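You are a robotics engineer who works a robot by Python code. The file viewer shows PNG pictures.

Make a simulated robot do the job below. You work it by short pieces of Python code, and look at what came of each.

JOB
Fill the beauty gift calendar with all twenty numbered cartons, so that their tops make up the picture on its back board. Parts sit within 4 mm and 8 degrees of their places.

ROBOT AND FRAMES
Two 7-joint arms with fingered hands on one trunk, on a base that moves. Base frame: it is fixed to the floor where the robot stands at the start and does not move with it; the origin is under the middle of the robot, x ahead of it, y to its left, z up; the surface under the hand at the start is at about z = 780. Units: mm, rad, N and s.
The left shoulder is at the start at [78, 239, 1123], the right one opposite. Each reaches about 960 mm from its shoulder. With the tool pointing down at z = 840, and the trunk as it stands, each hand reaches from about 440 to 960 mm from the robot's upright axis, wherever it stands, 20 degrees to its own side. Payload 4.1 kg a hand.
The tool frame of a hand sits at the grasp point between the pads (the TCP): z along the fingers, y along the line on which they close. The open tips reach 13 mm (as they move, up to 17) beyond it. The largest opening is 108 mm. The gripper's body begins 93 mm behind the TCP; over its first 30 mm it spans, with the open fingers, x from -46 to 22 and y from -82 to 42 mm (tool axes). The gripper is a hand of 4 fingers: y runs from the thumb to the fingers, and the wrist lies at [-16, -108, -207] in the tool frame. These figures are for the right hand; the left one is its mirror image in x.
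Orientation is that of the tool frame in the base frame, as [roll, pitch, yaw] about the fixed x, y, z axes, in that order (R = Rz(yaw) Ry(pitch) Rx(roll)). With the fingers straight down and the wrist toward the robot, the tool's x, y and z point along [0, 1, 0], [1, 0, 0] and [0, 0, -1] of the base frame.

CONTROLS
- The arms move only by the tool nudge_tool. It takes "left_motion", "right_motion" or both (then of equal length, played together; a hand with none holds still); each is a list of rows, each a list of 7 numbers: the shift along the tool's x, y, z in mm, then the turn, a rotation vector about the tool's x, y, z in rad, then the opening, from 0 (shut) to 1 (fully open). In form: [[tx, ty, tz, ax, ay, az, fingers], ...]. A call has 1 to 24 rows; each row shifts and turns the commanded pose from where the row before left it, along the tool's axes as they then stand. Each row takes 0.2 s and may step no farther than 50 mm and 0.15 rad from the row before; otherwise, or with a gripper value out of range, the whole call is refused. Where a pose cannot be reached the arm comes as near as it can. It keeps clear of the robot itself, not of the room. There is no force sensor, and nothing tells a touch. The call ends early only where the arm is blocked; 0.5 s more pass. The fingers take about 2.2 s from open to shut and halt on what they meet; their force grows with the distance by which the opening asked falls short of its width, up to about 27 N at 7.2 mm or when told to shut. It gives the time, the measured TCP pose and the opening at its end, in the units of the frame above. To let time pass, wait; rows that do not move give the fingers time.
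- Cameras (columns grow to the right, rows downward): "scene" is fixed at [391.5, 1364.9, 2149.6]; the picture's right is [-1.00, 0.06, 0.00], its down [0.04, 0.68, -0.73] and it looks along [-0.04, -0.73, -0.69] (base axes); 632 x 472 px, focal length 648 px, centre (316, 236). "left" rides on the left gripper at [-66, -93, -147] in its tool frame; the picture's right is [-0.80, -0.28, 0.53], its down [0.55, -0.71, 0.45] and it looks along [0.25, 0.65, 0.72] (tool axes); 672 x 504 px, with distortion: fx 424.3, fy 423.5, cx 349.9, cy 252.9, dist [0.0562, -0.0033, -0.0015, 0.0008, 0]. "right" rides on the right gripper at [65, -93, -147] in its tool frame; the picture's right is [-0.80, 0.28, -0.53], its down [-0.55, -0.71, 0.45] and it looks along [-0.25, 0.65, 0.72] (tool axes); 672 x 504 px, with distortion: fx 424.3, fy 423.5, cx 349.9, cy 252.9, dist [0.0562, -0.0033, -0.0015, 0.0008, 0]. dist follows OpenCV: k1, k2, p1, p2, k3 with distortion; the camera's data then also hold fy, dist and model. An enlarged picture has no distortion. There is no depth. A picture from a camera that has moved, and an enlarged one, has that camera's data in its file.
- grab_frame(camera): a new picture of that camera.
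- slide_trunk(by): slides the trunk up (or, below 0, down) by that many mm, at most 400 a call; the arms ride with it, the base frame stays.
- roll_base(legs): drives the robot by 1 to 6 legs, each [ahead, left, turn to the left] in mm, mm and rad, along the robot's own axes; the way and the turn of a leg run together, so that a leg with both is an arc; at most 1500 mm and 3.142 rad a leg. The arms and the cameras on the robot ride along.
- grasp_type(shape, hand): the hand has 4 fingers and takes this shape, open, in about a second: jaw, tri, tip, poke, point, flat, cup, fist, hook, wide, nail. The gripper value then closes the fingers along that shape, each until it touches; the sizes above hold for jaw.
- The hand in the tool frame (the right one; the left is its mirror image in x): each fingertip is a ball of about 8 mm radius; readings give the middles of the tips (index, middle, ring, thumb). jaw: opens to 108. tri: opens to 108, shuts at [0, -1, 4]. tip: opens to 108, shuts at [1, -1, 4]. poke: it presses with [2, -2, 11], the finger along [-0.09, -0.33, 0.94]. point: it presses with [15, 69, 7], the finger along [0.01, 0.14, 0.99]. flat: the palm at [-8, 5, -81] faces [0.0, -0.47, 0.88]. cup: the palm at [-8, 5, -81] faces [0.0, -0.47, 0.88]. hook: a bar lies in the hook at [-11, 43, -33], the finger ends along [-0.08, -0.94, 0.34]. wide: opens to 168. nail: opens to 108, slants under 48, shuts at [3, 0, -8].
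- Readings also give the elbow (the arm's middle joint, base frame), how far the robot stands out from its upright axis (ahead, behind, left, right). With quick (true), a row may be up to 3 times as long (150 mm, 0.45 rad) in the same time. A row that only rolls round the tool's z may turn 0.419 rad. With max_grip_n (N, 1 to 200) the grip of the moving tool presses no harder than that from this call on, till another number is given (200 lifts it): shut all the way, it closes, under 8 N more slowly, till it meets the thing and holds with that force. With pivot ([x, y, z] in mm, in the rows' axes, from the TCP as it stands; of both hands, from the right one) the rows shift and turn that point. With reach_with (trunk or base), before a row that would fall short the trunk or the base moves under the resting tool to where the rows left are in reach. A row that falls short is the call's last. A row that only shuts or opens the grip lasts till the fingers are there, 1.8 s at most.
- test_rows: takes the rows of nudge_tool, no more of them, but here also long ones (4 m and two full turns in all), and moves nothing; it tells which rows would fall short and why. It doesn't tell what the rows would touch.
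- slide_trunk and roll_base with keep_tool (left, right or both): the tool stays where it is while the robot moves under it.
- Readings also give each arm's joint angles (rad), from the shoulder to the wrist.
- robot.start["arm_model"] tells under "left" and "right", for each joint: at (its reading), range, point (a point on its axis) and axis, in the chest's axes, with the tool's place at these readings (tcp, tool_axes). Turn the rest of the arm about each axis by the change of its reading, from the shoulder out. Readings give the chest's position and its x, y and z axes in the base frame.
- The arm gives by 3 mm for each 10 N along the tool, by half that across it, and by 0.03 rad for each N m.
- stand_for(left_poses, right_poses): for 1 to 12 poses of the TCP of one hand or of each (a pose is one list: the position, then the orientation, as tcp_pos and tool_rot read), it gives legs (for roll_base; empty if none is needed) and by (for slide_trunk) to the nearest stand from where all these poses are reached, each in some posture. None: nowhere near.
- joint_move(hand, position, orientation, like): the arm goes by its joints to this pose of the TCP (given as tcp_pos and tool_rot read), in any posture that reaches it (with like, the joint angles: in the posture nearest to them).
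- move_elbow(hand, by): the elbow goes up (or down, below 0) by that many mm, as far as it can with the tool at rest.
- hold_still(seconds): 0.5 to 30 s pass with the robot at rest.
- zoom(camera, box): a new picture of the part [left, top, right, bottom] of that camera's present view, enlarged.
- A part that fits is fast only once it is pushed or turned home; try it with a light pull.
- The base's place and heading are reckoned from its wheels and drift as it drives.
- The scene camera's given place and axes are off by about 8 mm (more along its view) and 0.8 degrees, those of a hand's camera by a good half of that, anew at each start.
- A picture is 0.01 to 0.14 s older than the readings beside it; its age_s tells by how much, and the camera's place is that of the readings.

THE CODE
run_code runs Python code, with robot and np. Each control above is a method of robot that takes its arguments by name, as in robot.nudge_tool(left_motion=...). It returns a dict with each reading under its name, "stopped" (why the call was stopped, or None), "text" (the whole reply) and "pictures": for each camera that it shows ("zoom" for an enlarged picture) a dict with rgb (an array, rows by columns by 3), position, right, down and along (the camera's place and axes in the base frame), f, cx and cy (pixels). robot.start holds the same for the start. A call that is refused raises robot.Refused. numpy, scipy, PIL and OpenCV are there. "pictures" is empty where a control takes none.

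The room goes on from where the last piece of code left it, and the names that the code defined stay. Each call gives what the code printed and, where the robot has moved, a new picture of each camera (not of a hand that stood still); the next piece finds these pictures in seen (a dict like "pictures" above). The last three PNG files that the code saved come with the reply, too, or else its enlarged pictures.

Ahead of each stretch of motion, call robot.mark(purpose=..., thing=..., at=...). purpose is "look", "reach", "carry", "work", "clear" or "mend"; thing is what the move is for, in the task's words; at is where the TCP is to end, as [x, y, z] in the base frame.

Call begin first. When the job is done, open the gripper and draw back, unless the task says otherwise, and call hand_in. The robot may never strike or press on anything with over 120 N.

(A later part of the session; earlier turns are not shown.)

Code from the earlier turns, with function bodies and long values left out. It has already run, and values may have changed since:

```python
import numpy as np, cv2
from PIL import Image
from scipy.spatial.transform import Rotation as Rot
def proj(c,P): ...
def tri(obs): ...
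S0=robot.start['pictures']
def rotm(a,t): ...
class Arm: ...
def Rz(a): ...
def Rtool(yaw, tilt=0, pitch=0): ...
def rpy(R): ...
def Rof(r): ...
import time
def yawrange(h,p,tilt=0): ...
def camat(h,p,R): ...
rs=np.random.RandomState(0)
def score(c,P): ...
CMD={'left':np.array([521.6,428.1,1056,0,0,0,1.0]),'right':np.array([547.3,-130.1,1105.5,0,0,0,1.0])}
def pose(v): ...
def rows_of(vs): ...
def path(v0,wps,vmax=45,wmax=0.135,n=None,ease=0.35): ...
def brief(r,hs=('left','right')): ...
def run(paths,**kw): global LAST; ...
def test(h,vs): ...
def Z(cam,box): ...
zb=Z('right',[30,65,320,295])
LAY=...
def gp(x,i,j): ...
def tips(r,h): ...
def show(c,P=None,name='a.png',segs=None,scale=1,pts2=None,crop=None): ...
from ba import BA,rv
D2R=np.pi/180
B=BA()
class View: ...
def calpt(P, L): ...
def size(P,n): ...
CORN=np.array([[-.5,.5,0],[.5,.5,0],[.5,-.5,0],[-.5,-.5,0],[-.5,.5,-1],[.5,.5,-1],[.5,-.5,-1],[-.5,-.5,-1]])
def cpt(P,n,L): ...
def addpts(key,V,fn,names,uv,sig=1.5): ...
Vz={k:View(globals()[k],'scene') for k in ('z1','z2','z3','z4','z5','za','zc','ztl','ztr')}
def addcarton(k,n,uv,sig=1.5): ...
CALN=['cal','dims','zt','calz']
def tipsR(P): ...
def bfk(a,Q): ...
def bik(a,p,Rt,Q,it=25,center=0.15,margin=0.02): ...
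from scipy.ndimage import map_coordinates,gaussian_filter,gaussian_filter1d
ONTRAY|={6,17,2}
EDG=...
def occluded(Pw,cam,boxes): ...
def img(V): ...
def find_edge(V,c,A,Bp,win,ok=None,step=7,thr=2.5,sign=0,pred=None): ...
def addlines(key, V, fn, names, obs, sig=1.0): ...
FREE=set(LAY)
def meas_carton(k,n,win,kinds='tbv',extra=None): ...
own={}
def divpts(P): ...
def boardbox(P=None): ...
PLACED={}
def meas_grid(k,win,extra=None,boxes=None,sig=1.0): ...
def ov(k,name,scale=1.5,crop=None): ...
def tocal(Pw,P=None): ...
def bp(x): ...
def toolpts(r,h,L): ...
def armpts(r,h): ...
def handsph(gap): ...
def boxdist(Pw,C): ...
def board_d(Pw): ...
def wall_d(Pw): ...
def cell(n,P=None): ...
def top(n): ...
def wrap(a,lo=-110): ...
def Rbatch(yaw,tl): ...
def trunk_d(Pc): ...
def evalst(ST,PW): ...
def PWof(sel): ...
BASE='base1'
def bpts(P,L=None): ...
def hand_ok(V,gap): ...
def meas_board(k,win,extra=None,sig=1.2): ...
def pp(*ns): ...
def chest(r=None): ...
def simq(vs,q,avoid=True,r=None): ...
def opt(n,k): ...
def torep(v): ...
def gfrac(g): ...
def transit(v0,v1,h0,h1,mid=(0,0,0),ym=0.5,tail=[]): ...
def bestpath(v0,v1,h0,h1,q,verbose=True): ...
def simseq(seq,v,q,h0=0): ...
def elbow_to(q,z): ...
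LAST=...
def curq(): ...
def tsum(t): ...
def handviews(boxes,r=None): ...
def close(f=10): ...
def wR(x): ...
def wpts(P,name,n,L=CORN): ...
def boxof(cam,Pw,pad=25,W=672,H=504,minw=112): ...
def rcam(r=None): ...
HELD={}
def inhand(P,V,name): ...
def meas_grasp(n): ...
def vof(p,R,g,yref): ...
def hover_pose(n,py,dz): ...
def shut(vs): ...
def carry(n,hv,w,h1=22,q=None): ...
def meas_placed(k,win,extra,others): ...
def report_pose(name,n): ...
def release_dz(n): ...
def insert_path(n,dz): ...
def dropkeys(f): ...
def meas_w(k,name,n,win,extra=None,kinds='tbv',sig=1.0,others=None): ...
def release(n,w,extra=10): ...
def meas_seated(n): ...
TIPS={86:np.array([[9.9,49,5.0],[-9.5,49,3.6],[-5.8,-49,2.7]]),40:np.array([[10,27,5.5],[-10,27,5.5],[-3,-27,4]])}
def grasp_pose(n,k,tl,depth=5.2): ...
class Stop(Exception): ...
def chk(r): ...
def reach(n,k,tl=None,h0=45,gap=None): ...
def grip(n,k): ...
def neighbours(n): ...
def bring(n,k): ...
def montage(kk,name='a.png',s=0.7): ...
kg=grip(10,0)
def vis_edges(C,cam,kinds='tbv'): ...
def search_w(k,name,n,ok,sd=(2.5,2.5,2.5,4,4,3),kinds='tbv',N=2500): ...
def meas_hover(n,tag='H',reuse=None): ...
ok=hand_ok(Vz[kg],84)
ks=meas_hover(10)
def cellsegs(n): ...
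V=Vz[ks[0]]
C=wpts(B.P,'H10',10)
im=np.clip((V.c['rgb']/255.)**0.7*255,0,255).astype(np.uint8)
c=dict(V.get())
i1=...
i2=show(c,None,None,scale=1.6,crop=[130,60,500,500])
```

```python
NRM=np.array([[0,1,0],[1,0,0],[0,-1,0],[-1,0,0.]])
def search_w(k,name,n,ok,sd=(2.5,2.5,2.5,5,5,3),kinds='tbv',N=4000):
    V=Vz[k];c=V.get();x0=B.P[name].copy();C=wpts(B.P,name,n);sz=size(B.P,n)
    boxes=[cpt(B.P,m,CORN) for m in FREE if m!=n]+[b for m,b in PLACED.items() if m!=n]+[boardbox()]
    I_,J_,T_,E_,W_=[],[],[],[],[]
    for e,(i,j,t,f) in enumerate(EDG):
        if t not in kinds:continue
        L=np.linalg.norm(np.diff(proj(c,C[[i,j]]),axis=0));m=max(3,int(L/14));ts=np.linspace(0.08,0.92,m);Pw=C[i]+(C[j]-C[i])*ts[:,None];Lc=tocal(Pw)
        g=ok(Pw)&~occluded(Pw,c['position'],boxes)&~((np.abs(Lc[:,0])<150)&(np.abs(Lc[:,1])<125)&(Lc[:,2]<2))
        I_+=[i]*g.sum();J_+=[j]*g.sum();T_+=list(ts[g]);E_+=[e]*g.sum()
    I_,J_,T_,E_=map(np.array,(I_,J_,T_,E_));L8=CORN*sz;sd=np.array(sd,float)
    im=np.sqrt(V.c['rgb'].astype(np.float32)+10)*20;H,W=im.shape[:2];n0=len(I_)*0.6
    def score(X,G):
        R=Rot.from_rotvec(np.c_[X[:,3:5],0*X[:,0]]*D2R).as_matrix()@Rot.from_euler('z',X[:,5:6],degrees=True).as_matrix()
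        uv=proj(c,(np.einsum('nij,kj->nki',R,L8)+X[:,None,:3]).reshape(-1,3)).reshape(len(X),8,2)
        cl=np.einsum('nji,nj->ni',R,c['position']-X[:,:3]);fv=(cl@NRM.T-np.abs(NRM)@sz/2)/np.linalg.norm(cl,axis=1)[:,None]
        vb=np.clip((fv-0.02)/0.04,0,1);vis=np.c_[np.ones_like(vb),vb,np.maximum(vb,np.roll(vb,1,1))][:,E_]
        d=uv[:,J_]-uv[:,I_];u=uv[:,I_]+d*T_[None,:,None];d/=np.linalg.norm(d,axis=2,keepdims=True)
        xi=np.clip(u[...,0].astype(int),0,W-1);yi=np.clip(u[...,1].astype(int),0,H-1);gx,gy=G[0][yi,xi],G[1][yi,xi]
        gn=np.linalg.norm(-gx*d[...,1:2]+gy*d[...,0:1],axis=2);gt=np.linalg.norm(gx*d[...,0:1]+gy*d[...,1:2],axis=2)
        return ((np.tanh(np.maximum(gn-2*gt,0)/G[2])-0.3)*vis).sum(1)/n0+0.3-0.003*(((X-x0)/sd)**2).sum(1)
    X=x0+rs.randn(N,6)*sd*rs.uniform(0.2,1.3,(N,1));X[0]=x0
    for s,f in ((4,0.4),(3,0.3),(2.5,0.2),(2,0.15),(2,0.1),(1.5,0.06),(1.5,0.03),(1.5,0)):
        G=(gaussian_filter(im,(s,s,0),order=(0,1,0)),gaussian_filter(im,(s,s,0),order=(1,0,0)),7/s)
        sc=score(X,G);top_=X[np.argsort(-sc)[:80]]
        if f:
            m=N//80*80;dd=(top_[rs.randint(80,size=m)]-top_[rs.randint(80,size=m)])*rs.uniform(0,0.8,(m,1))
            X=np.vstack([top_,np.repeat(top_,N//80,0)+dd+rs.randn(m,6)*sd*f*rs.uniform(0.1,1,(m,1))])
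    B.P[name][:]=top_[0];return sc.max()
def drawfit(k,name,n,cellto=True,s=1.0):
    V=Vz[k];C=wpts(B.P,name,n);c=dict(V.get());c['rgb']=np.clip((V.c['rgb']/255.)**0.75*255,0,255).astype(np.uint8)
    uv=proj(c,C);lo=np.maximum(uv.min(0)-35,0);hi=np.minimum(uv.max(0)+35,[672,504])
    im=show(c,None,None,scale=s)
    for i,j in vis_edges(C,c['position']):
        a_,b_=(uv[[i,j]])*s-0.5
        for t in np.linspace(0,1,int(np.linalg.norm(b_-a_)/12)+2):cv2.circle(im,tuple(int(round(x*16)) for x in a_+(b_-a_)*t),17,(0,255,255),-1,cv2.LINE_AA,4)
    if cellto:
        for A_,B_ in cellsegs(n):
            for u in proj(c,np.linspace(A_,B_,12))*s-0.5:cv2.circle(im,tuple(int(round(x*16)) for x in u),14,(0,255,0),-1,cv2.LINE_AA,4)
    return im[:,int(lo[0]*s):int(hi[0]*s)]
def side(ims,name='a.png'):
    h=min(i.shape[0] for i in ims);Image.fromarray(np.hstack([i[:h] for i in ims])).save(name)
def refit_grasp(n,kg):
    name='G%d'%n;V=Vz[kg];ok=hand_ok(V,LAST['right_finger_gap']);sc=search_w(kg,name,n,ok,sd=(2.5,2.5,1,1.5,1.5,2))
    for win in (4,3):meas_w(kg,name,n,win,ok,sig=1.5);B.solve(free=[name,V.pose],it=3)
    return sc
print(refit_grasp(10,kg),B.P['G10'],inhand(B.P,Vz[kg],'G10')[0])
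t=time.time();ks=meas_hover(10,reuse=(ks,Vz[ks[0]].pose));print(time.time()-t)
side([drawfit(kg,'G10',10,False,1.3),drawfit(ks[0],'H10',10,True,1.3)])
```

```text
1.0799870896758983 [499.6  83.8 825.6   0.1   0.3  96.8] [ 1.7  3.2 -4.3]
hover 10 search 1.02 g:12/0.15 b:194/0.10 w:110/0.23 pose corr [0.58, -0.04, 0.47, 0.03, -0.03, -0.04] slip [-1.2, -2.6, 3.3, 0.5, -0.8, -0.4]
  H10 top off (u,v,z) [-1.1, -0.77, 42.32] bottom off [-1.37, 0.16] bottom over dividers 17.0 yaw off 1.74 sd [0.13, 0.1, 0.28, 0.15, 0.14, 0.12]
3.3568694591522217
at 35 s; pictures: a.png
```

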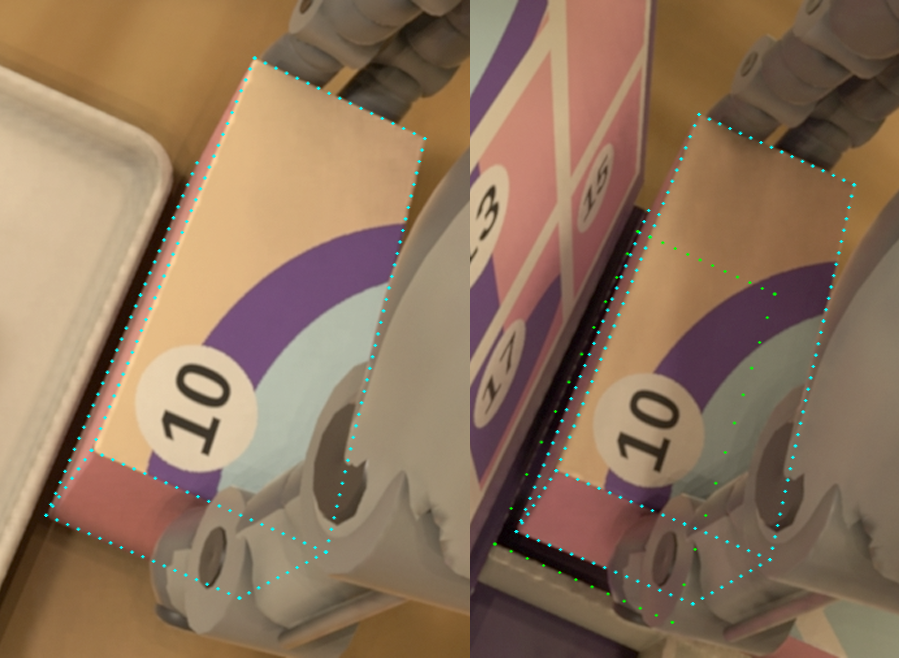

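```python
def meas_grasp(n):
    name='G%d'%n;c=B.P['c%d'%n];FREE.discard(n)
    B.add(name,[c[0],c[1],top(n)[2],0,0,c[2]],[4,4,5,1.0,1.0,3])
    zi=1 if n in ONTRAY else 0
    B.F[('rest',name)]=(lambda P:np.array([(P[name][2]-P['zt'][zi]-P['dims'][2])/0.3]),[name,'zt','dims'])
    ks,pn=handviews([boxof(rcam(),wpts(B.P,name,n),35)]);V=Vz[ks[0]]
    p,R=V.tool();tp=np.array(LAST['right_fingertips']);ym=(tp[:2,1].mean()+tp[3,1])/2
    B.P[name][:3]+=R[:,1]*(ym-R[:,1]@(B.P[name][:3]-p))
    sc=refit_grasp(n,ks[0])
    t,Rr=inhand(B.P,V,name);HELD.update(n=n,V=V,name=name,k=ks[0])
    r_=B.F[('w',ks[0],name)][0](B.P)
    print('grasp',n,'search %.2f'%sc,'top centre in tool',t,'moved',B.P[name][[0,1,5]]-c,'tilt',B.P[name][3:5],'pts',len(r_),'med %.2f'%np.median(np.abs(r_)),'tips below top',((p+tp[[0,1,3]]@R.T-B.P[name][:3])@wR(B.P[name]))[:,2]*-1)
    return ks[0]
def still_in_hand(n):
    # compare the carton's top edges with where they were in the hover picture (same camera, same box)
    V0=HELD['HV'];k0=HELD['hks'][0];t,Rr=inhand(B.P,V0,HELD['hname'])
    ks,pn=handviews([boxof(rcam(),V0.tool()[0]*0+(lambda p,R:p+(t+(CORN*size(B.P,n))@Rr.T)@R.T)(*View(rcam(),'right','ptmp',LAST,BASE).tool()),45)]);V=Vz[ks[0]]
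    p,R=V.tool();C=p+(t+(CORN*size(B.P,n))@Rr.T)@R.T;c=V.get();ok=hand_ok(V,LAST['right_finger_gap']);d=[]
    for i,j in ((0,1),(1,2),(2,3),(3,0)):
        U=find_edge(V,c,C[i],C[j],7,ok,thr=2)
        if len(U)>3:
            a_,b_=proj(c,C[[i,j]]);e=(b_-a_)/np.linalg.norm(b_-a_);d.append(np.median((U-a_)@[-e[1],e[0]])*185/c['f'])
    print('  edge shift in the hand, mm',np.round(d,2).tolist());return np.array(d)
def lower(n):
    dz=release_dz(n);vs=insert_path(n,dz);print('release %.1f over the seat'%dz)
    r=run({'right':vs});chk(r);return still_in_hand(n)
def meas_seated(n):
    name='S%d'%n;cam=rcam();gap=LAST['right_finger_gap'];PLACED.pop(n,None);dropkeys(lambda k:name in k)
    B.add(name,np.r_[cell(n),0,0,B.P['cal'][2]],[3,3,4,3,3,3])
    ks,pn=handviews([boxof(cam,wpts(B.P,name,n),45),[0,90,420,405],[40,188,460,503],[100,0,560,345],[380,300,650,503]]);V=Vz[ks[0]];ok=hand_ok(V,gap)
    for win in (9,5,3,2.5):
        C=wpts(B.P,name,n)
        for k in ks[1:3]+ks[4:]:meas_grid(k,win,ok,[C],sig=1.2 if win<8 else 2.5)
        meas_board(ks[3],win,lambda Pw:ok(Pw)&~occluded(Pw,V.get()['position'],[C]+list(PLACED.values())),sig=2)
        if win<8:
            for k in ks[1:3]:meas_placed(k,win,ok,[C])
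        B.solve(free=[pn],it=3)
    sc=search_w(ks[0],name,n,ok,sd=(1.2,1.2,1.2,1,1,1.5),kinds='tv',N=2400)
    for win in (4,3):
        meas_w(ks[0],name,n,win,ok,kinds='tv',sig=1.2);B.solve(free=[name,pn],it=3)
    r_=B.F[('w',ks[0],name)][0](B.P)
    print('seated',n,'search %.2f'%sc,'free fit: pts',len(r_),'med %.2f'%np.median(np.abs(r_)),'tilt',B.P[name][3:5],'z off %.1f'%(B.P[name][2]-cell(n)[2]))
    free=B.P[name].copy()
    B.F[('seat',name)]=(lambda P:np.r_[(P[name][2]-cell(n,P)[2])/0.3,P[name][3:5]/0.15],[name]+CALN)
    B.P[name][2:5]=[cell(n)[2],0,0];B.solve(free=[name,pn],it=4);r_=B.F[('w',ks[0],name)][0](B.P)
    print('  held to the floor: med %.2f'%np.median(np.abs(r_)));report_pose(name,n)
    PLACED[n]=wpts(B.P,name,n);return ks,free
d=lower(10)
if np.abs(d).max()<1.0:
    release(10,86,8);ks,fr=meas_seated(10);side([drawfit(ks[0],'S10',10,True,1.0)])
```

```text
release 0.6 over the seat
right tcp [428.3, 426.8, 833.7] err [ 1.2  0.2 -1. ] rot err deg [ 0.2  0.2 -0.1] gap 82.1 q [1.12, 0.07, -1.3, 1.33, 0.43, -1.22, 1.64] elbow [334.0, -16.7, 1031.5]
stopped None clock 37.0 base [-114.1, 4.6, 0.328] chest [-114.8, 9.3, 1200.5]
  edge shift in the hand, mm [0.69, -1.5, -1.27, 1.32]
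at 37 s; pictures: scene, right, 100_zoom.png
```

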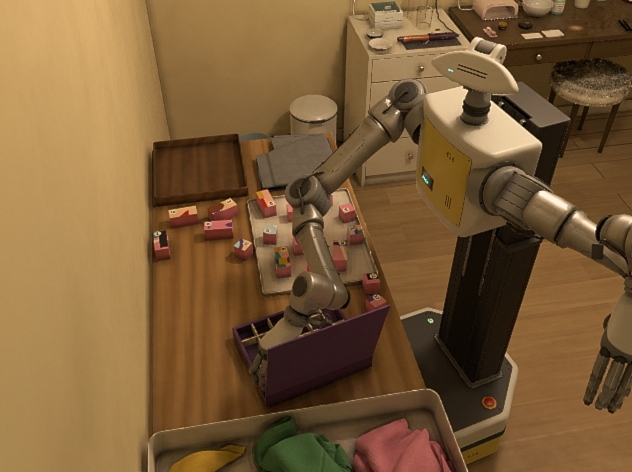

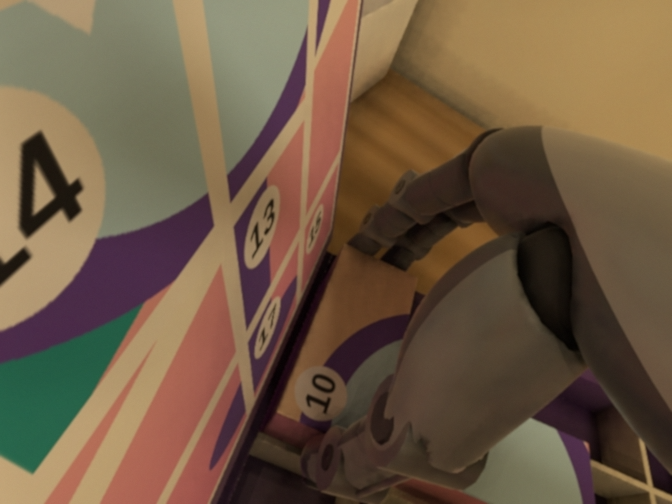

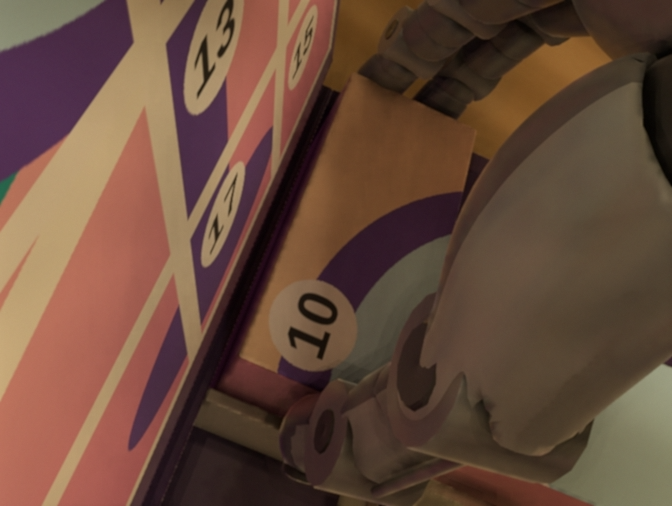

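```python
release(10,86,8);ks,fr=meas_seated(10);side([drawfit(ks[0],'S10',10,True,1.0)])
```

```text
right tcp [428.4, 426.8, 833.9] err [ 1.3  0.2 -0.8] rot err deg [ 0.2  0.2 -0.1] gap 93.5 q [1.12, 0.07, -1.3, 1.33, 0.43, -1.22, 1.64] elbow [334.0, -16.7, 1031.5]
stopped None clock 38.5 base [-114.1, 4.6, 0.328] chest [-114.8, 9.3, 1200.5]
tips [[10.0, 53.7, 4.2], [-9.3, 54.7, 4.6], [-27.0, -6.6, -62.1], [-6.1, -54.2, 3.5]]
seated 10 search 1.22 free fit: pts 75 med 0.20 tilt [1.2 0.8] z off 1.6
  held to the floor: med 0.21
  S10 top off (u,v,z) [-0.87, -0.86, 0.36] bottom off [-0.81, -0.83] bottom over dividers -24.9 yaw off 0.10 sd [0.16, 0.11, 0.26, 0.15, 0.14, 0.13]
at 38 s; pictures: scene, right, a.png
```

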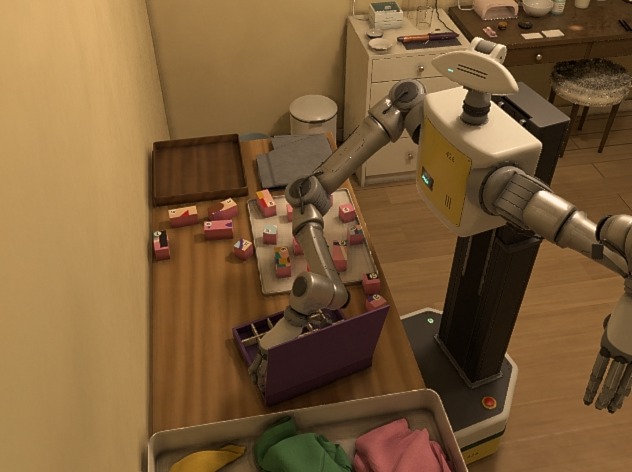

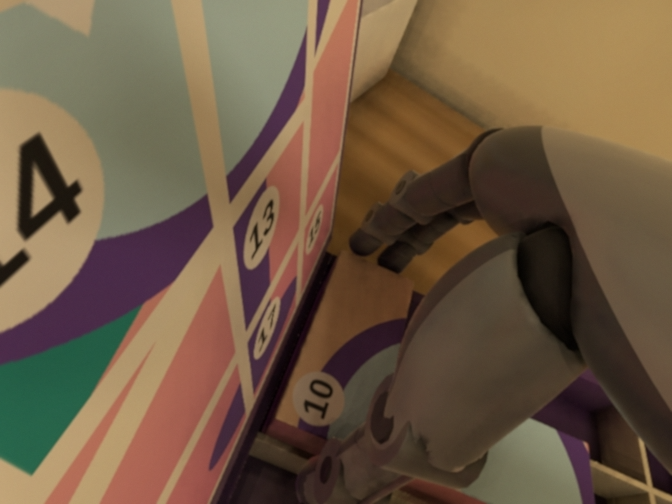

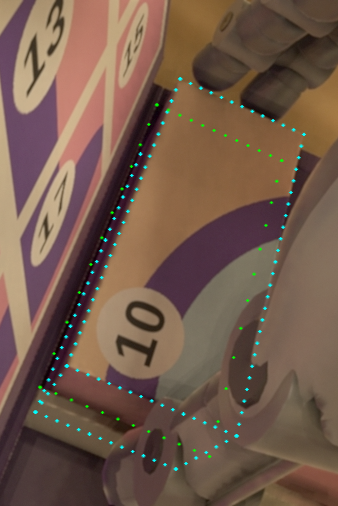

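```python
_gp=grasp_pose
DEPTH=[6.5]
def grasp_pose(n,k,tl):return _gp(n,k,tl,DEPTH[0])
def grip(n,k,f=9):
    v=CMD['right'].copy();e=np.array(LAST['right_tcp_pos'])-v[:3];w=opt(n,k)['w']
    if np.linalg.norm(e)>5:raise Stop('hand is off %s'%e)
    v1=v.copy();v1[6]=0
    if e[2]>1.0:v1[2]-=e[2]
    r=run({'right':np.array([v,v1])},max_grip_n=f);chk(r);print('tips',r['right_fingertips'])
    if abs(r['right_finger_gap']-w)>5:raise Stop('gap')
    return meas_grasp(n)
def brief(r,hs=('right',)):
    for h in hs:
        p,R=pose(CMD[h])
        print(' ',h,r[h+'_tcp_pos'],'err',np.array(r[h+'_tcp_pos'])-p,'gap',r[h+'_finger_gap'],'q',np.round(r[h+'_joint angles'],2).tolist(),'elbow z',r[h+'_elbow'][2],'t',r['clock'],r['stopped'] or '')
def fetch(n,k,**kw):
    reach(n,k,**kw);kg=grip(n,k);ks=bring(n,k)
    side([drawfit(kg,'G%d'%n,n,False,0.8),drawfit(ks[0],'H%d'%n,n,True,0.8)])
fetch(19,2,gap=102)
```

```text
rows 20 score 0.02 margin 0.47 board 11 wall 29 trunk 230 elbow z 1032 ((0, 0, 0), 0.5) [0.86, 1.11, -1.23, 1.5, 0.56, -0.99, 0.99]
  right [721.7, -223.7, 820.0] err [0.1 0.3 0.6] gap 101.2 q [0.86, 1.12, -1.23, 1.52, 0.56, -0.99, 1.0] elbow z 1114.2 t 43.5 
  right [721.7, -223.8, 819.9] err [0.1 0.2 0.5] gap 83.2 q [0.86, 1.12, -1.23, 1.52, 0.56, -0.99, 1.0] elbow z 1114.2 t 44.8 
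tips [[9.8, 49.7, 4.9], [-9.5, 49.6, 4.1], [-27.4, -7.2, -60.8], [-4.0, -47.8, 2.6]]
grasp 19 search 0.97 top centre in tool [-4.7  0.6 -3.6] moved [ 0.8 -0.   0.1] tilt [-0.   0.3] pts 137 med 0.23 tips below top [13.5  6.2  7. ]
  rows 28 score 0.02 margin 0.37 board 18 wall 32 trunk 264 elbow z 1112 ((0, 0, 0), 0.5) [1.42, 0.1, -1.34, 1.27, 2.11, -1.34, -1.98]
every row is in reach
  right [260.4, 359.0, 865.9] err [1.9 0.1 1.5] gap 80.4 q [1.4, 0.12, -1.31, 1.3, 2.09, -1.35, -1.96] elbow z 1138.8 t 52.2 
tips [[10.1, 49.3, 3.4], [-9.6, 48.7, 4.1], [-26.4, -5.1, -70.7], [-4.0, -47.8, 2.6]]
hover 19 search 0.98 g:241/0.22 g:217/0.22 w:134/0.40 pose corr [0.02, 0.92, 0.6, 0.19, 0.1, -0.04] slip [1.2, 2.0, -0.1, 0.2, 1.2, 0.1]
  H19 top off (u,v,z) [0.11, -0.85, 38.07] bottom off [0.17, -1.61] bottom over dividers 12.8 yaw off -0.22 sd [0.14, 0.12, 0.18, 0.15, 0.14, 0.09]
at 52 s; pictures: scene, right, a.png
```

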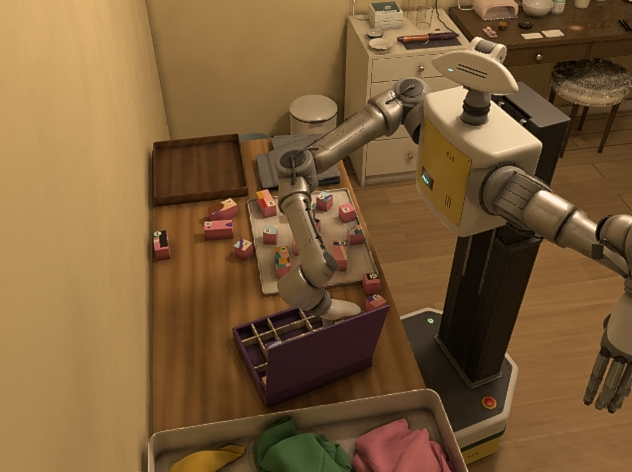

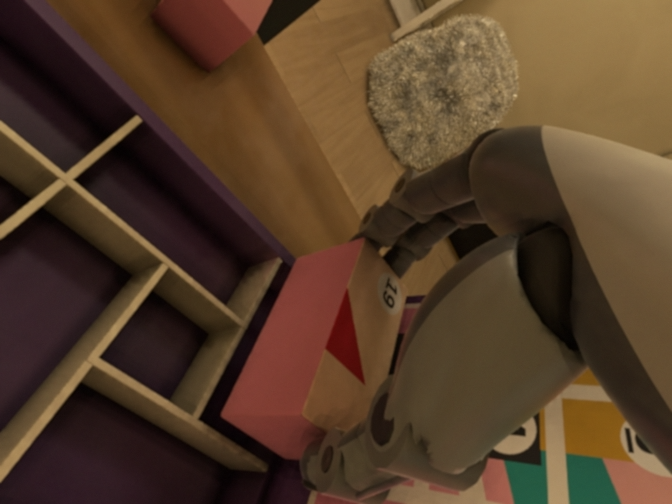

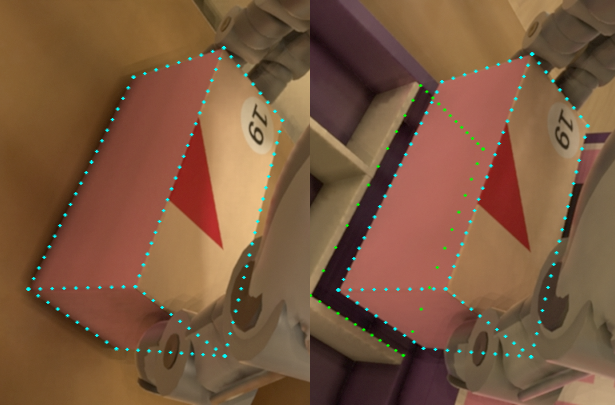

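```python
IMS=[]
def put(n,k):
    d=lower(n)
    if len(d)<2 or np.abs(d).max()>2.2:raise Stop('moved in the hand')
    release(n,opt(n,k)['w'],8);ks,fr=meas_seated(n);IMS[:]=[drawfit(ks[0],'S%d'%n,n,True,0.8)]
    if abs(fr[2]-cell(n)[2])>3 or np.abs(fr[3:5]).max()>3:
        side(IMS);raise Stop('not seated?')
def fetch(n,k,**kw):
    reach(n,k,**kw);kg=grip(n,k);ks=bring(n,k)
    side(IMS+[drawfit(kg,'G%d'%n,n,False,0.8),drawfit(ks[0],'H%d'%n,n,True,0.8)]);IMS.clear()
put(19,2)
print('--- options for what follows')
simseq([(8,0),(3,0),(16,0)],CMD['right'],curq(),45)
print('---');simseq([(8,2),(3,0),(16,0)],CMD['right'],curq(),45)
print('---');simseq([(3,0),(8,2),(16,0)],CMD['right'],curq(),45)
side(IMS)
```

```text
release 1.3 over the seat
  right [259.7, 359.5, 828.6] err [ 1.6 -0.2  1. ] gap 81.2 q [1.36, 0.09, -1.34, 1.24, 2.07, -1.32, -2.03] elbow z 1118.8 t 53.7 
  edge shift in the hand, mm [-1.79, -0.66, 1.07, -0.16]
  right [259.6, 360.6, 827.9] err [1.5 0.9 0.3] gap 92.0 q [1.36, 0.09, -1.35, 1.25, 2.07, -1.32, -2.03] elbow z 1116.4 t 55.2 
tips [[9.2, 54.5, 3.4], [-8.9, 55.4, 3.7], [-26.4, -6.1, -65.1], [-6.2, -54.7, 2.6]]
seated 19 search 1.11 free fit: pts 73 med 0.33 tilt [-0.1  0.1] z off 1.1
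  held to the floor: med 0.33
  S19 top off (u,v,z) [0.18, 1.2, 0.85] bottom off [0.09, 1.22] bottom over dividers -24.5 yaw off -0.07 sd [0.29, 0.18, 0.26, 0.12, 0.14, 0.18]
--- options for what follows
8 0
  rows 18 score 0.02 margin 0.18 board 9 wall 34 trunk 258 elbow z 1116 ((0, 0, 0), 0.5) [1.25, 0.79, -1.48, 0.9, 2.04, -1.78, -2.56]
  rows 24 score 0.04 margin 0.19 board 161 wall 34 trunk 220 elbow z 1134 ((-50, -30, 0), 0.5) [1.29, 0.54, -1.56, 2.04, 0.6, -1.5, 1.85]
   place [0.54, 150.47, 286.03, 222.39, 1106.39]
3 0
  rows 17 score 0.17 margin 0.32 board 150 wall 77 trunk 222 elbow z 1106 ((0, 0, 0), 0.5) [1.15, 1.06, -1.45, 0.93, 2.36, -1.5, -1.83]
  rows 18 score 0.09 margin 0.35 board 29 wall 77 trunk 198 elbow z 1129 ((0, 0, 0), 0.5) [1.38, 0.2, -1.58, 1.8, 0.63, -1.45, 2.02]
   place [0.58, 18.76, 355.34, 198.48, 1102.99]
16 0
  rows 14 score 0.02 margin 0.32 board 19 wall 195 trunk 198 elbow z 1103 ((0, 0, 0), 0.5) [1.43, 1.23, -2.09, 1.92, 1.3, -0.07, 0.55]
  rows 14 score 0.02 margin 0.29 board 16 wall 195 trunk 243 elbow z 1128 ((0, 0, 0), 0.5) [1.38, 0.19, -1.56, 1.64, 0.62, -1.27, 2.0]
   place [0.56, 5.66, 315.32, 243.45, 1100.66]
---
8 2
  rows 30 score 0.02 margin 0.32 board 9 wall 130 trunk 258 elbow z 1116 ((0, 0, 0), 0.5) [0.82, 1.26, -1.31, 1.92, 0.52, -0.99, 1.54]
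  rows 29 score 0.11 margin 0.26 board 172 wall 134 trunk 283 elbow z 1142 ((0, 0, 0), 0.5) [1.43, 0.27, -1.33, 1.16, 2.05, -1.74, -2.0]
   place [0.3, 157.3, 194.4, 275.8, 1137.87]
3 0
  rows 15 score 0.13 margin 0.28 board 157 wall 77 trunk 276 elbow z 1138 ((0, 0, 0), 0.5) [1.08, 1.06, -1.29, 0.95, 2.25, -1.54, -1.78]
  rows 18 score 0.09 margin 0.35 board 29 wall 77 trunk 195 elbow z 1098 ((0, 0, 0), 0.5) [1.29, 0.18, -1.5, 1.78, 0.58, -1.51, 1.94]
   place [0.56, 18.76, 355.34, 195.99, 1074.26]
16 0
  rows 14 score 0.02 margin 0.32 board 19 wall 196 trunk 196 elbow z 1074 ((0, 0, 0), 0.5) [1.25, 1.28, -1.8, 1.92, 1.41, -0.24, 0.38]
  rows 14 score 0.02 margin 0.38 board 16 wall 196 trunk 241 elbow z 1109 ((0, 0, 0), 0.5) [1.32, 0.18, -1.51, 1.64, 0.58, -1.31, 1.94]
   place [0.55, 5.66, 315.32, 241.82, 1082.96]
---
3 0
  rows 19 score 0.02 margin 0.48 board 9 wall 77 trunk 258 elbow z 1116 ((0, 0, 0), 0.5) [1.13, 1.06, -1.4, 0.94, 2.32, -1.51, -1.81]
  rows 18 score 0.09 margin 0.36 board 29 wall 77 trunk 197 elbow z 1123 ((0, 0, 0), 0.5) [1.36, 0.2, -1.56, 1.79, 0.62, -1.46, 2.01]
   place [0.57, 18.76, 355.34, 197.98, 1097.47]
8 2
  rows 17 score 0.02 margin 0.30 board 19 wall 130 trunk 198 elbow z 1097 ((0, 0, 0), 0.5) [1.02, 1.29, -1.59, 1.92, 0.5, -0.9, 1.69]
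  rows 29 score 0.18 margin 0.33 board 169 wall 134 trunk 284 elbow z 1184 ((0, 0, 0), 0.5) [1.49, 0.27, -1.44, 1.15, 2.14, -1.68, -2.04]
   place [0.36, 154.74, 194.4, 277.76, 1156.07]
16 0
  rows 23 score 0.10 margin 0.25 board 155 wall 161 trunk 278 elbow z 1156 ((0, 0, 0), 0.5) [1.64, 1.13, -2.31, 1.9, 1.91, 0.05, 0.07]
  rows 14 score 0.02 margin -1.00 board 15 wall 196 trunk 63 elbow z 1300 ((0, 0, 0), 0.5) [2.48, -0.38, -2.55, 1.53, 2.84, 0.03, 1.29]
   place [-1.0, 1.43, 324.8, 107.32, 1341.71]
at 55 s; pictures: scene, right, a.png
```

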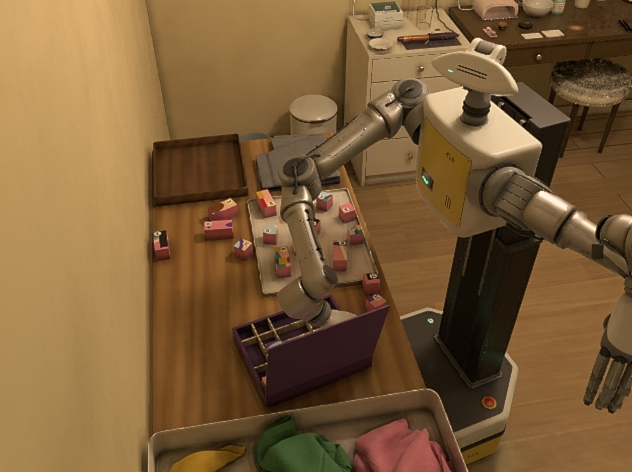

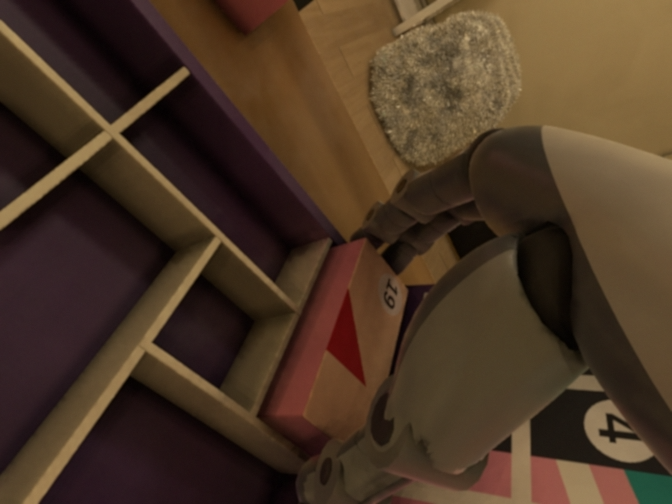

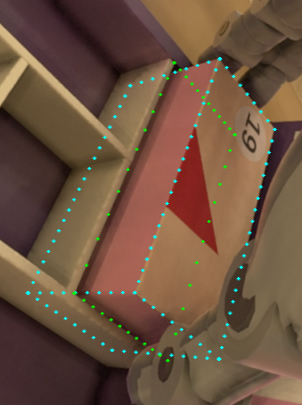

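```python
def cell(n,P=None):
    P=B.P if P is None else P
    c0,r0,w,h=LAY[n];return calpt(P,[c0+w/2,r0+h/2,0,0,-24.6+P['dims'][2]])[0]
t=time.time();B.solve(it=2);print(time.time()-t);pp('right','dims','zt','calz','base1','cal','bpic')
for m in PLACED:PLACED[m]=wpts(B.P,'S%d'%m,m)
IMS.clear();fetch(8,0)
```

```text
1.315760850906372
right [-2.23, -0.55, 2.97, -0.21, 0.2, 0.14] [0.34, 0.33, 0.4, 0.06, 0.06, 0.06]
dims [46.02, 6.3, 43.82] [0.05, 0.03, 0.07]
zt [781.76, 784.32] [0.52, 0.81]
calz [32.77, 3.02, 4.0] [0.22, 0.01, 2.0]
base1 [0.69, 1.41, 0.29] [0.42, 0.96, 0.09]
cal [374.47, 312.32, 21.39] [0.47, 0.46, 0.09]
bpic [-0.16, 119.81, 24.18, 12.03, 46.04, 46.03, 6.15] [0.06, 0.2, 0.15, 0.08, 0.06, 0.07, 0.04]
  rows 18 score 0.02 margin 0.19 board 9 wall 35 trunk 258 elbow z 1116 ((0, 0, 0), 0.5) [1.24, 0.8, -1.48, 0.9, 2.04, -1.77, -2.56]
  right [610.5, -158.6, 818.2] err [ 2.5  0.5 -3.6] gap 102.6 q [1.23, 0.82, -1.44, 0.94, 2.01, -1.78, -2.53] elbow z 1150.6 t 59.4 
  right [610.2, -158.5, 818.7] err [ 2.2  0.6 -3.1] gap 81.3 q [1.23, 0.82, -1.44, 0.94, 2.01, -1.78, -2.53] elbow z 1152.9 t 61.5 
tips [[8.9, 48.8, 4.7], [-9.1, 49.0, 3.8], [-27.5, -6.5, -69.1], [-5.9, -47.7, 2.7]]
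grasp 8 search 0.88 top centre in tool [-1.6  3.6 -5.7] moved [-1.3  0.4 -0. ] tilt [ 0.1 -0.2] pts 121 med 0.14 tips below top [11.2 10.4  9.7]
  rows 25 score 0.03 margin 0.18 board 159 wall 35 trunk 218 elbow z 1143 ((0, 0, 0), 0.5) [1.33, 0.53, -1.65, 2.03, 0.59, -1.46, 1.93]
every row is in reach
  right [405.7, 222.5, 862.9] err [ 1.1 -0.3 -1.5] gap 81.7 q [1.27, 0.53, -1.59, 2.05, 0.56, -1.5, 1.88] elbow z 1126.2 t 67.6 
tips [[9.2, 47.4, 3.8], [-9.1, 49.0, 3.8], [-26.8, -4.0, -71.1], [-5.9, -47.7, 2.7]]
hover 8 search 0.74 g:374/0.17 g:345/0.21 w:123/0.15 pose corr [0.73, -0.5, 0.07, 0.09, 0.09, 0.0] slip [1.2, -5.8, 1.0, -0.2, -0.5, -0.1]
  H8 top off (u,v,z) [-4.28, -0.26, 33.9] bottom off [-4.27, -0.67] bottom over dividers 9.3 yaw off 0.31 sd [0.12, 0.09, 0.22, 0.14, 0.13, 0.08]
at 68 s; pictures: scene, right, a.png
```

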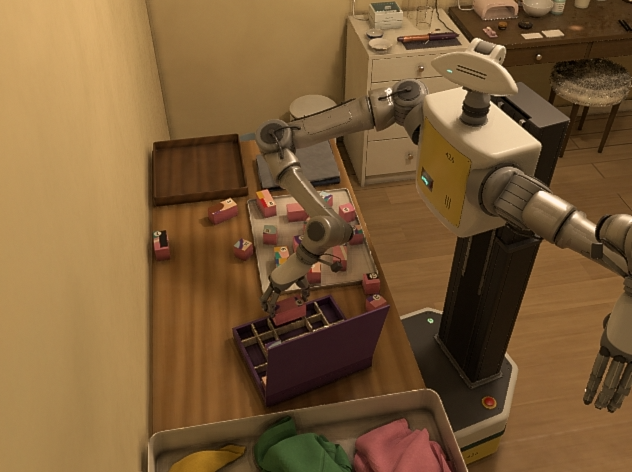

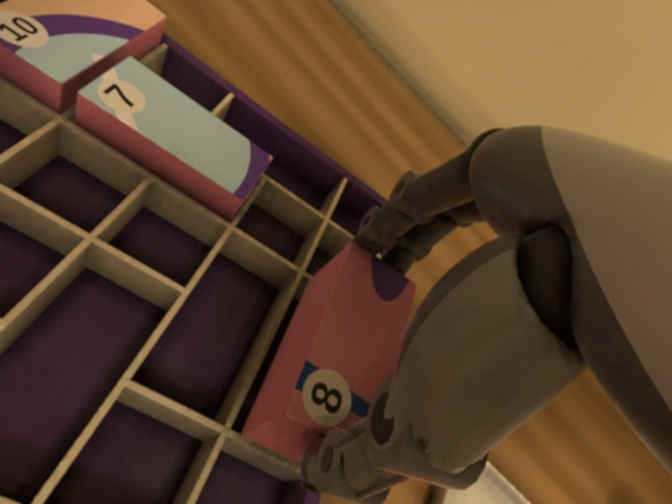

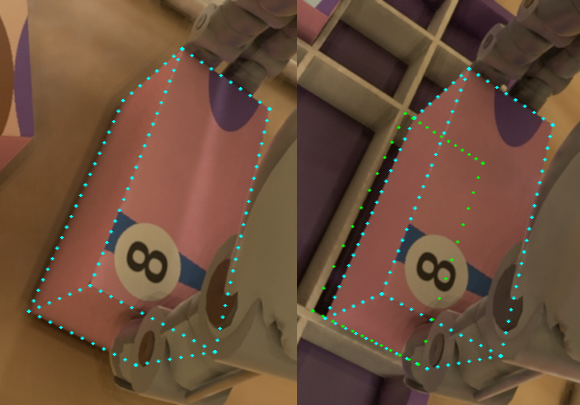

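```python
def scenecheck(name,n):
    s0=View(S0['scene'],'scene').get();b=boxof(s0,wpts(B.P,name,n),10,632,472,106)
    k='sc%d'%len(Vz);Vz[k]=View(Z('scene',b),'scene');c=Vz[k].get();C=wpts(B.P,name,n);d=[]
    for i,j in vis_edges(C,c['position']):
        U=find_edge(Vz[k],c,C[i],C[j],5,None,thr=3)
        if len(U)>3:
            a_,b_=proj(c,C[[i,j]]);e=(b_-a_)/np.linalg.norm(b_-a_);d.append(((i,j),round(float(np.median((U-a_)@[-e[1],e[0]])*1750/c['f']),1)))
    print('scene edge offsets mm',d);return drawfit(k,name,n,True,1.6)
side([scenecheck('H8',8)])
```

```text
scene edge offsets mm [((0, 1), 0.7), ((1, 2), 1.3), ((2, 3), -0.2), ((3, 0), -0.1), ((4, 5), 0.2), ((5, 6), 0.5), ((0, 4), -0.1), ((1, 5), -0.3), ((2, 6), 1.7)]
at 68 s; pictures: a.png
```

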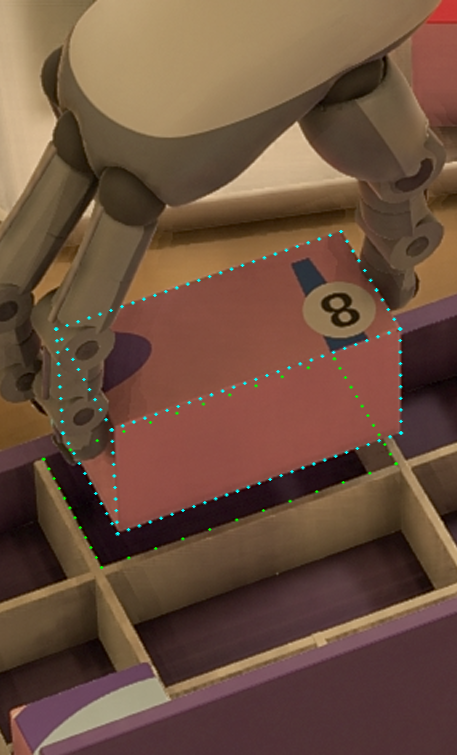

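```python
put(8,0)
fetch(3,0)
```

```text
release 0.6 over the seat
  right [408.5, 223.1, 831.1] err [ 0.  -1.5  0. ] gap 81.7 q [1.23, 0.52, -1.63, 1.99, 0.5, -1.46, 1.9] elbow z 1106.3 t 69.1 
  edge shift in the hand, mm [0.0, -0.17, -0.22, 0.14]
  right [408.2, 224.0, 830.9] err [-0.3 -0.6 -0.2] gap 93.0 q [1.23, 0.51, -1.63, 1.98, 0.5, -1.45, 1.9] elbow z 1102.7 t 70.6 
tips [[10.0, 54.0, 3.7], [-9.4, 54.3, 4.9], [-27.9, -7.1, -62.7], [-6.4, -54.7, 3.1]]
seated 8 search 0.94 free fit: pts 76 med 0.21 tilt [-0.5  0.3] z off 0.4
  held to the floor: med 0.20
  S8 top off (u,v,z) [-0.81, -0.82, -0.02] bottom off [-0.88, -0.89] bottom over dividers -24.6 yaw off 0.67 sd [0.15, 0.07, 0.21, 0.14, 0.13, 0.12]
  rows 17 score 0.17 margin 0.32 board 152 wall 80 trunk 221 elbow z 1104 ((0, 0, 0), 0.5) [1.15, 1.07, -1.46, 0.94, 2.37, -1.49, -1.83]
  right [598.5, -245.5, 824.0] err [-0.6  0.7  0.9] gap 59.7 q [1.14, 1.09, -1.44, 0.98, 2.35, -1.48, -1.81] elbow z 1170.4 t 74.6 
  right [598.1, -245.8, 824.3] err [-1.   0.4  1.2] gap 34.7 q [1.14, 1.09, -1.44, 0.98, 2.35, -1.48, -1.81] elbow z 1169.9 t 76.5 
tips [[9.1, 23.3, 3.4], [-8.9, 23.8, 4.1], [-27.3, -6.7, -65.0], [-2.5, -26.8, 3.5]]
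grasp 3 search 0.93 top centre in tool [-1.2 -0.8  1.1] moved [ 0.1  0.2 -0.6] tilt [ 0.2 -0.5] pts 57 med 0.10 tips below top [2.8 6.2 4.9]
  rows 18 score 0.15 margin 0.34 board 35 wall 80 trunk 199 elbow z 1141 ((0, 0, 0), 0.5) [1.42, 0.22, -1.61, 1.82, 0.65, -1.42, 2.06]
every row is in reach
  right [329.8, 365.3, 884.7] err [ 0.4 -0.5  1.4] gap 34.5 q [1.43, 0.22, -1.62, 1.83, 0.65, -1.42, 2.08] elbow z 1146.7 t 80.9 
tips [[10.3, 23.3, 5.0], [-10.1, 24.0, 4.0], [-26.8, -4.9, -70.6], [-2.0, -27.7, 2.7]]
hover 3 search 1.00 g:31/0.58 b:319/0.10 w:100/0.76 pose corr [-0.6, -0.55, 0.41, -0.06, 0.07, 0.06] slip [5.5, -0.6, 0.2, 0.5, 4.2, -2.2]
  H3 top off (u,v,z) [-1.18, 4.47, 50.7] bottom off [-1.57, 7.53] bottom over dividers 26.2 yaw off 2.31 sd [0.19, 0.11, 0.34, 0.14, 0.15, 0.14]
at 81 s; pictures: scene, right, a.png
```

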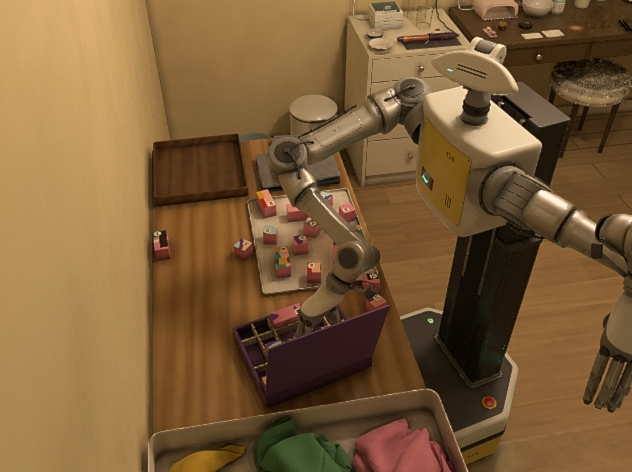

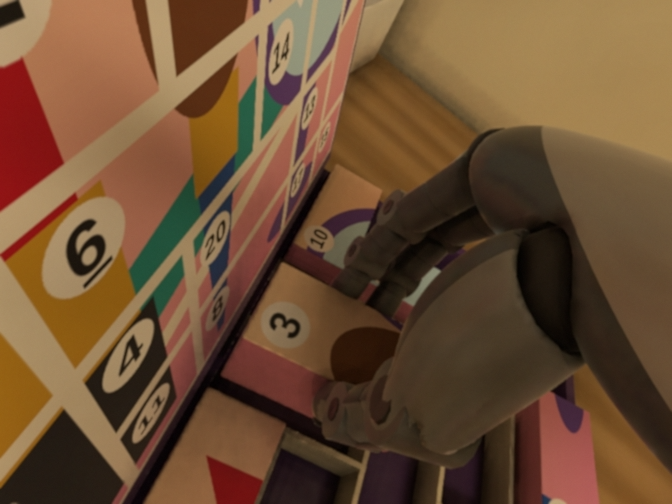

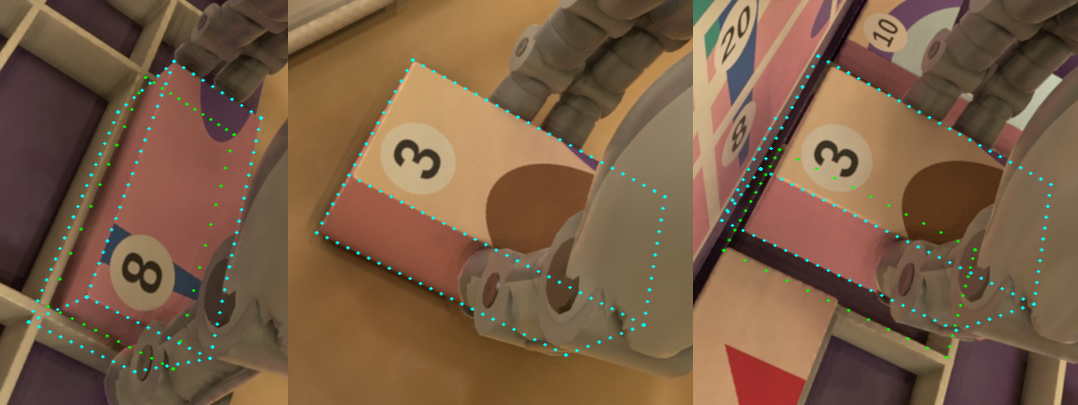

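```python
TEX={}
for n in LAY:
    best=None
    for k in ('s1','s2','s3','s4','s5','s7','z3'):
        c=Vz[k].get();uv=proj(c,cpt(B.P,n,CORN[:4]))
        m=min(uv.min(),632-uv[:,0].max(),472-uv[:,1].max())
        if m>2 and (best is None or c['f']>best[0]+1):best=(c['f'],k,uv)
    if best is None:print('no tex',n);continue
    w,h=(size(B.P,n)[:2]*3).round().astype(int)
    M=cv2.getPerspectiveTransform(np.float32(best[2]-0.5),np.float32([[0,0],[w,0],[w,h],[0,h]])-0.5)
    TEX[n]=cv2.warpPerspective(np.ascontiguousarray(Vz[best[1]].c['rgb']),M,(w,h),flags=cv2.INTER_CUBIC)
mos=np.full((5*138,6*138,3),60,np.uint8)
for n,T in TEX.items():
    c0,r0,_,_=LAY[n];mos[r0*138+9:r0*138+9+T.shape[0],c0*138+9:c0*138+9+T.shape[1]]=T
c=Vz['zb'].get();uv=proj(c,bpts(B.P,[[0,0,0,0],[6,0,0,0],[6,5,0,0],[0,5,0,0]]))
brd=cv2.warpPerspective(np.ascontiguousarray(zb['rgb']),cv2.getPerspectiveTransform(np.float32(uv),np.float32([[0,0],[828,0],[828,690],[0,690]])),(828,690),flags=cv2.INTER_CUBIC)
Image.fromarray(cv2.resize(np.hstack([mos,brd]),None,fx=0.7,fy=0.7,interpolation=cv2.INTER_AREA)).save('b.png')
def search_w(k,name,n,ok,sd=(2.5,2.5,2.5,5,5,3),kinds='tbv',N=3200):
    V=Vz[k];c=V.get();x0=B.P[name].copy();C=wpts(B.P,name,n);sz=size(B.P,n)
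    boxes=[cpt(B.P,m,CORN) for m in FREE if m!=n]+[b for m,b in PLACED.items() if m!=n]+[boardbox()]
    I_,J_,T_,E_=[],[],[],[]
    for e,(i,j,t,f) in enumerate(EDG):
        if t not in kinds:continue
        L=np.linalg.norm(np.diff(proj(c,C[[i,j]]),axis=0));m=max(3,int(L/14));ts=np.linspace(0.08,0.92,m);Pw=C[i]+(C[j]-C[i])*ts[:,None];Lc=tocal(Pw)
        g=ok(Pw)&~occluded(Pw,c['position'],boxes)&~((np.abs(Lc[:,0])<150)&(np.abs(Lc[:,1])<125)&(Lc[:,2]<2))
        I_+=[i]*g.sum();J_+=[j]*g.sum();T_+=list(ts[g]);E_+=[e]*g.sum()
    I_,J_,T_,E_=map(np.array,(I_,J_,T_,E_));L8=CORN*sz;sd=np.array(sd,float)
    im=np.sqrt(V.c['rgb'].astype(np.float32)+10)*20;H,W=im.shape[:2];n0=len(I_)*0.6
    tx=np.sqrt(TEX[n].astype(np.float32)+10)*20;gx_,gy_=np.meshgrid(np.arange(-sz[0]/2+1.5,sz[0]/2-1.4,1.6),np.arange(-sz[1]/2+1.5,sz[1]/2-1.4,1.6))
    Lt=np.c_[gx_.ravel(),gy_.ravel(),0*gx_.ravel()];Pw=Lt@wR(x0).T+x0[:3];g=ok(Pw)
    for dd in ([2,0,0],[-2,0,0],[0,2,0],[0,-2,0]):g&=ok(Pw+dd)
    Lt=Lt[g];Lt=Lt[rs.permutation(len(Lt))[:450]];ppm=c['f']/np.linalg.norm(x0[:3]-c['position'])
    def score(X,G):
        R=Rot.from_rotvec(np.c_[X[:,3:5],0*X[:,0]]*D2R).as_matrix()@Rot.from_euler('z',X[:,5:6],degrees=True).as_matrix()
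        uv=proj(c,(np.einsum('nij,kj->nki',R,L8)+X[:,None,:3]).reshape(-1,3)).reshape(len(X),8,2)
        cl=np.einsum('nji,nj->ni',R,c['position']-X[:,:3]);fv=(cl@NRM.T-np.abs(NRM)@sz/2)/np.linalg.norm(cl,axis=1)[:,None]
        vb=np.clip((fv-0.02)/0.04,0,1);vis=np.c_[np.ones_like(vb),vb,np.maximum(vb,np.roll(vb,1,1))][:,E_]
        d=uv[:,J_]-uv[:,I_];u=uv[:,I_]+d*T_[None,:,None];d/=np.linalg.norm(d,axis=2,keepdims=True)
        xi=np.clip(u[...,0].astype(int),0,W-1);yi=np.clip(u[...,1].astype(int),0,H-1);gx,gy=G[0][yi,xi],G[1][yi,xi]
        gn=np.linalg.norm(-gx*d[...,1:2]+gy*d[...,0:1],axis=2);gt=np.linalg.norm(gx*d[...,0:1]+gy*d[...,1:2],axis=2)
        es=((np.tanh(np.maximum(gn-2*gt,0)/G[2])-0.4)*vis).sum(1)/n0+0.4
        u=proj(c,((R@Lt.T).transpose(0,2,1)+X[:,None,:3]).reshape(-1,3)).reshape(len(X),-1,2)
        v=G[3][np.clip(u[...,1].astype(int),0,H-1),np.clip(u[...,0].astype(int),0,W-1)];v=v-v.mean(1,keepdims=True)
        ncc=(v*G[4]).sum((1,2))/np.sqrt((v*v).sum((1,2))+1e-6)
        return 0.6*es+2.0*ncc-0.002*(((X-x0)/sd)**2).sum(1),es,ncc
    X=x0+rs.randn(N,6)*sd*rs.uniform(0.2,1.3,(N,1));X[0]=x0
    for s,f in ((4,0.4),(3,0.3),(2.5,0.2),(2,0.15),(2,0.1),(1.5,0.06),(1.5,0.03),(1.5,0)):
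        sm=0.3*s
        tt=(gaussian_filter(tx,(sm*3,sm*3,0),mode='nearest'))[((sz[1]/2-Lt[:,1])*3).astype(int),((Lt[:,0]+sz[0]/2)*3).astype(int)];tt=tt-tt.mean(0);tt/=np.linalg.norm(tt)
        G=(gaussian_filter(im,(s,s,0),order=(0,1,0)),gaussian_filter(im,(s,s,0),order=(1,0,0)),7/s,gaussian_filter(im,(sm*ppm*0.9,sm*ppm*0.9,0)),tt)
        sc,es,ncc=score(X,G);oo=np.argsort(-sc);top_=X[oo[:80]]
        if f:
            m=N//80*80;dd=(top_[rs.randint(80,size=m)]-top_[rs.randint(80,size=m)])*rs.uniform(0,0.8,(m,1))
            X=np.vstack([top_,np.repeat(top_,N//80,0)+dd+rs.randn(m,6)*sd*f*rs.uniform(0.1,1,(m,1))])
    B.P[name][:]=top_[0];print('    [%s edges %.2f print match %.2f]'%(name,es[oo[0]],ncc[oo[0]]));return es[oo[0]]
kg=HELD['k'];print(refit_grasp(3,kg),inhand(B.P,Vz[kg],'G3')[0])
ks=HELD['hks'];t=time.time();ks=meas_hover(3,reuse=(ks,Vz[ks[0]].pose));print(time.time()-t)
side([drawfit(kg,'G3',3,False,1.2),drawfit(ks[0],'H3',3,True,1.2)])
```

```text
[G3 edges 0.90 print match 0.98]
0.9044236593824966 [-1.2 -0.9  1.1]
    [H3 edges 0.92 print match 0.90]
hover 3 search 0.92 g:31/0.58 b:319/0.10 w:99/0.45 pose corr [-0.6, -0.55, 0.41, -0.06, 0.07, 0.06] slip [1.6, -0.5, -0.6, 0.5, 1.6, -1.3]
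  H3 top off (u,v,z) [-1.09, 0.48, 50.92] bottom off [-1.48, 1.62] bottom over dividers 26.3 yaw off 1.49 sd [0.2, 0.1, 0.34, 0.13, 0.15, 0.14]
5.779019355773926
at 81 s; pictures: b.png, a.png
```

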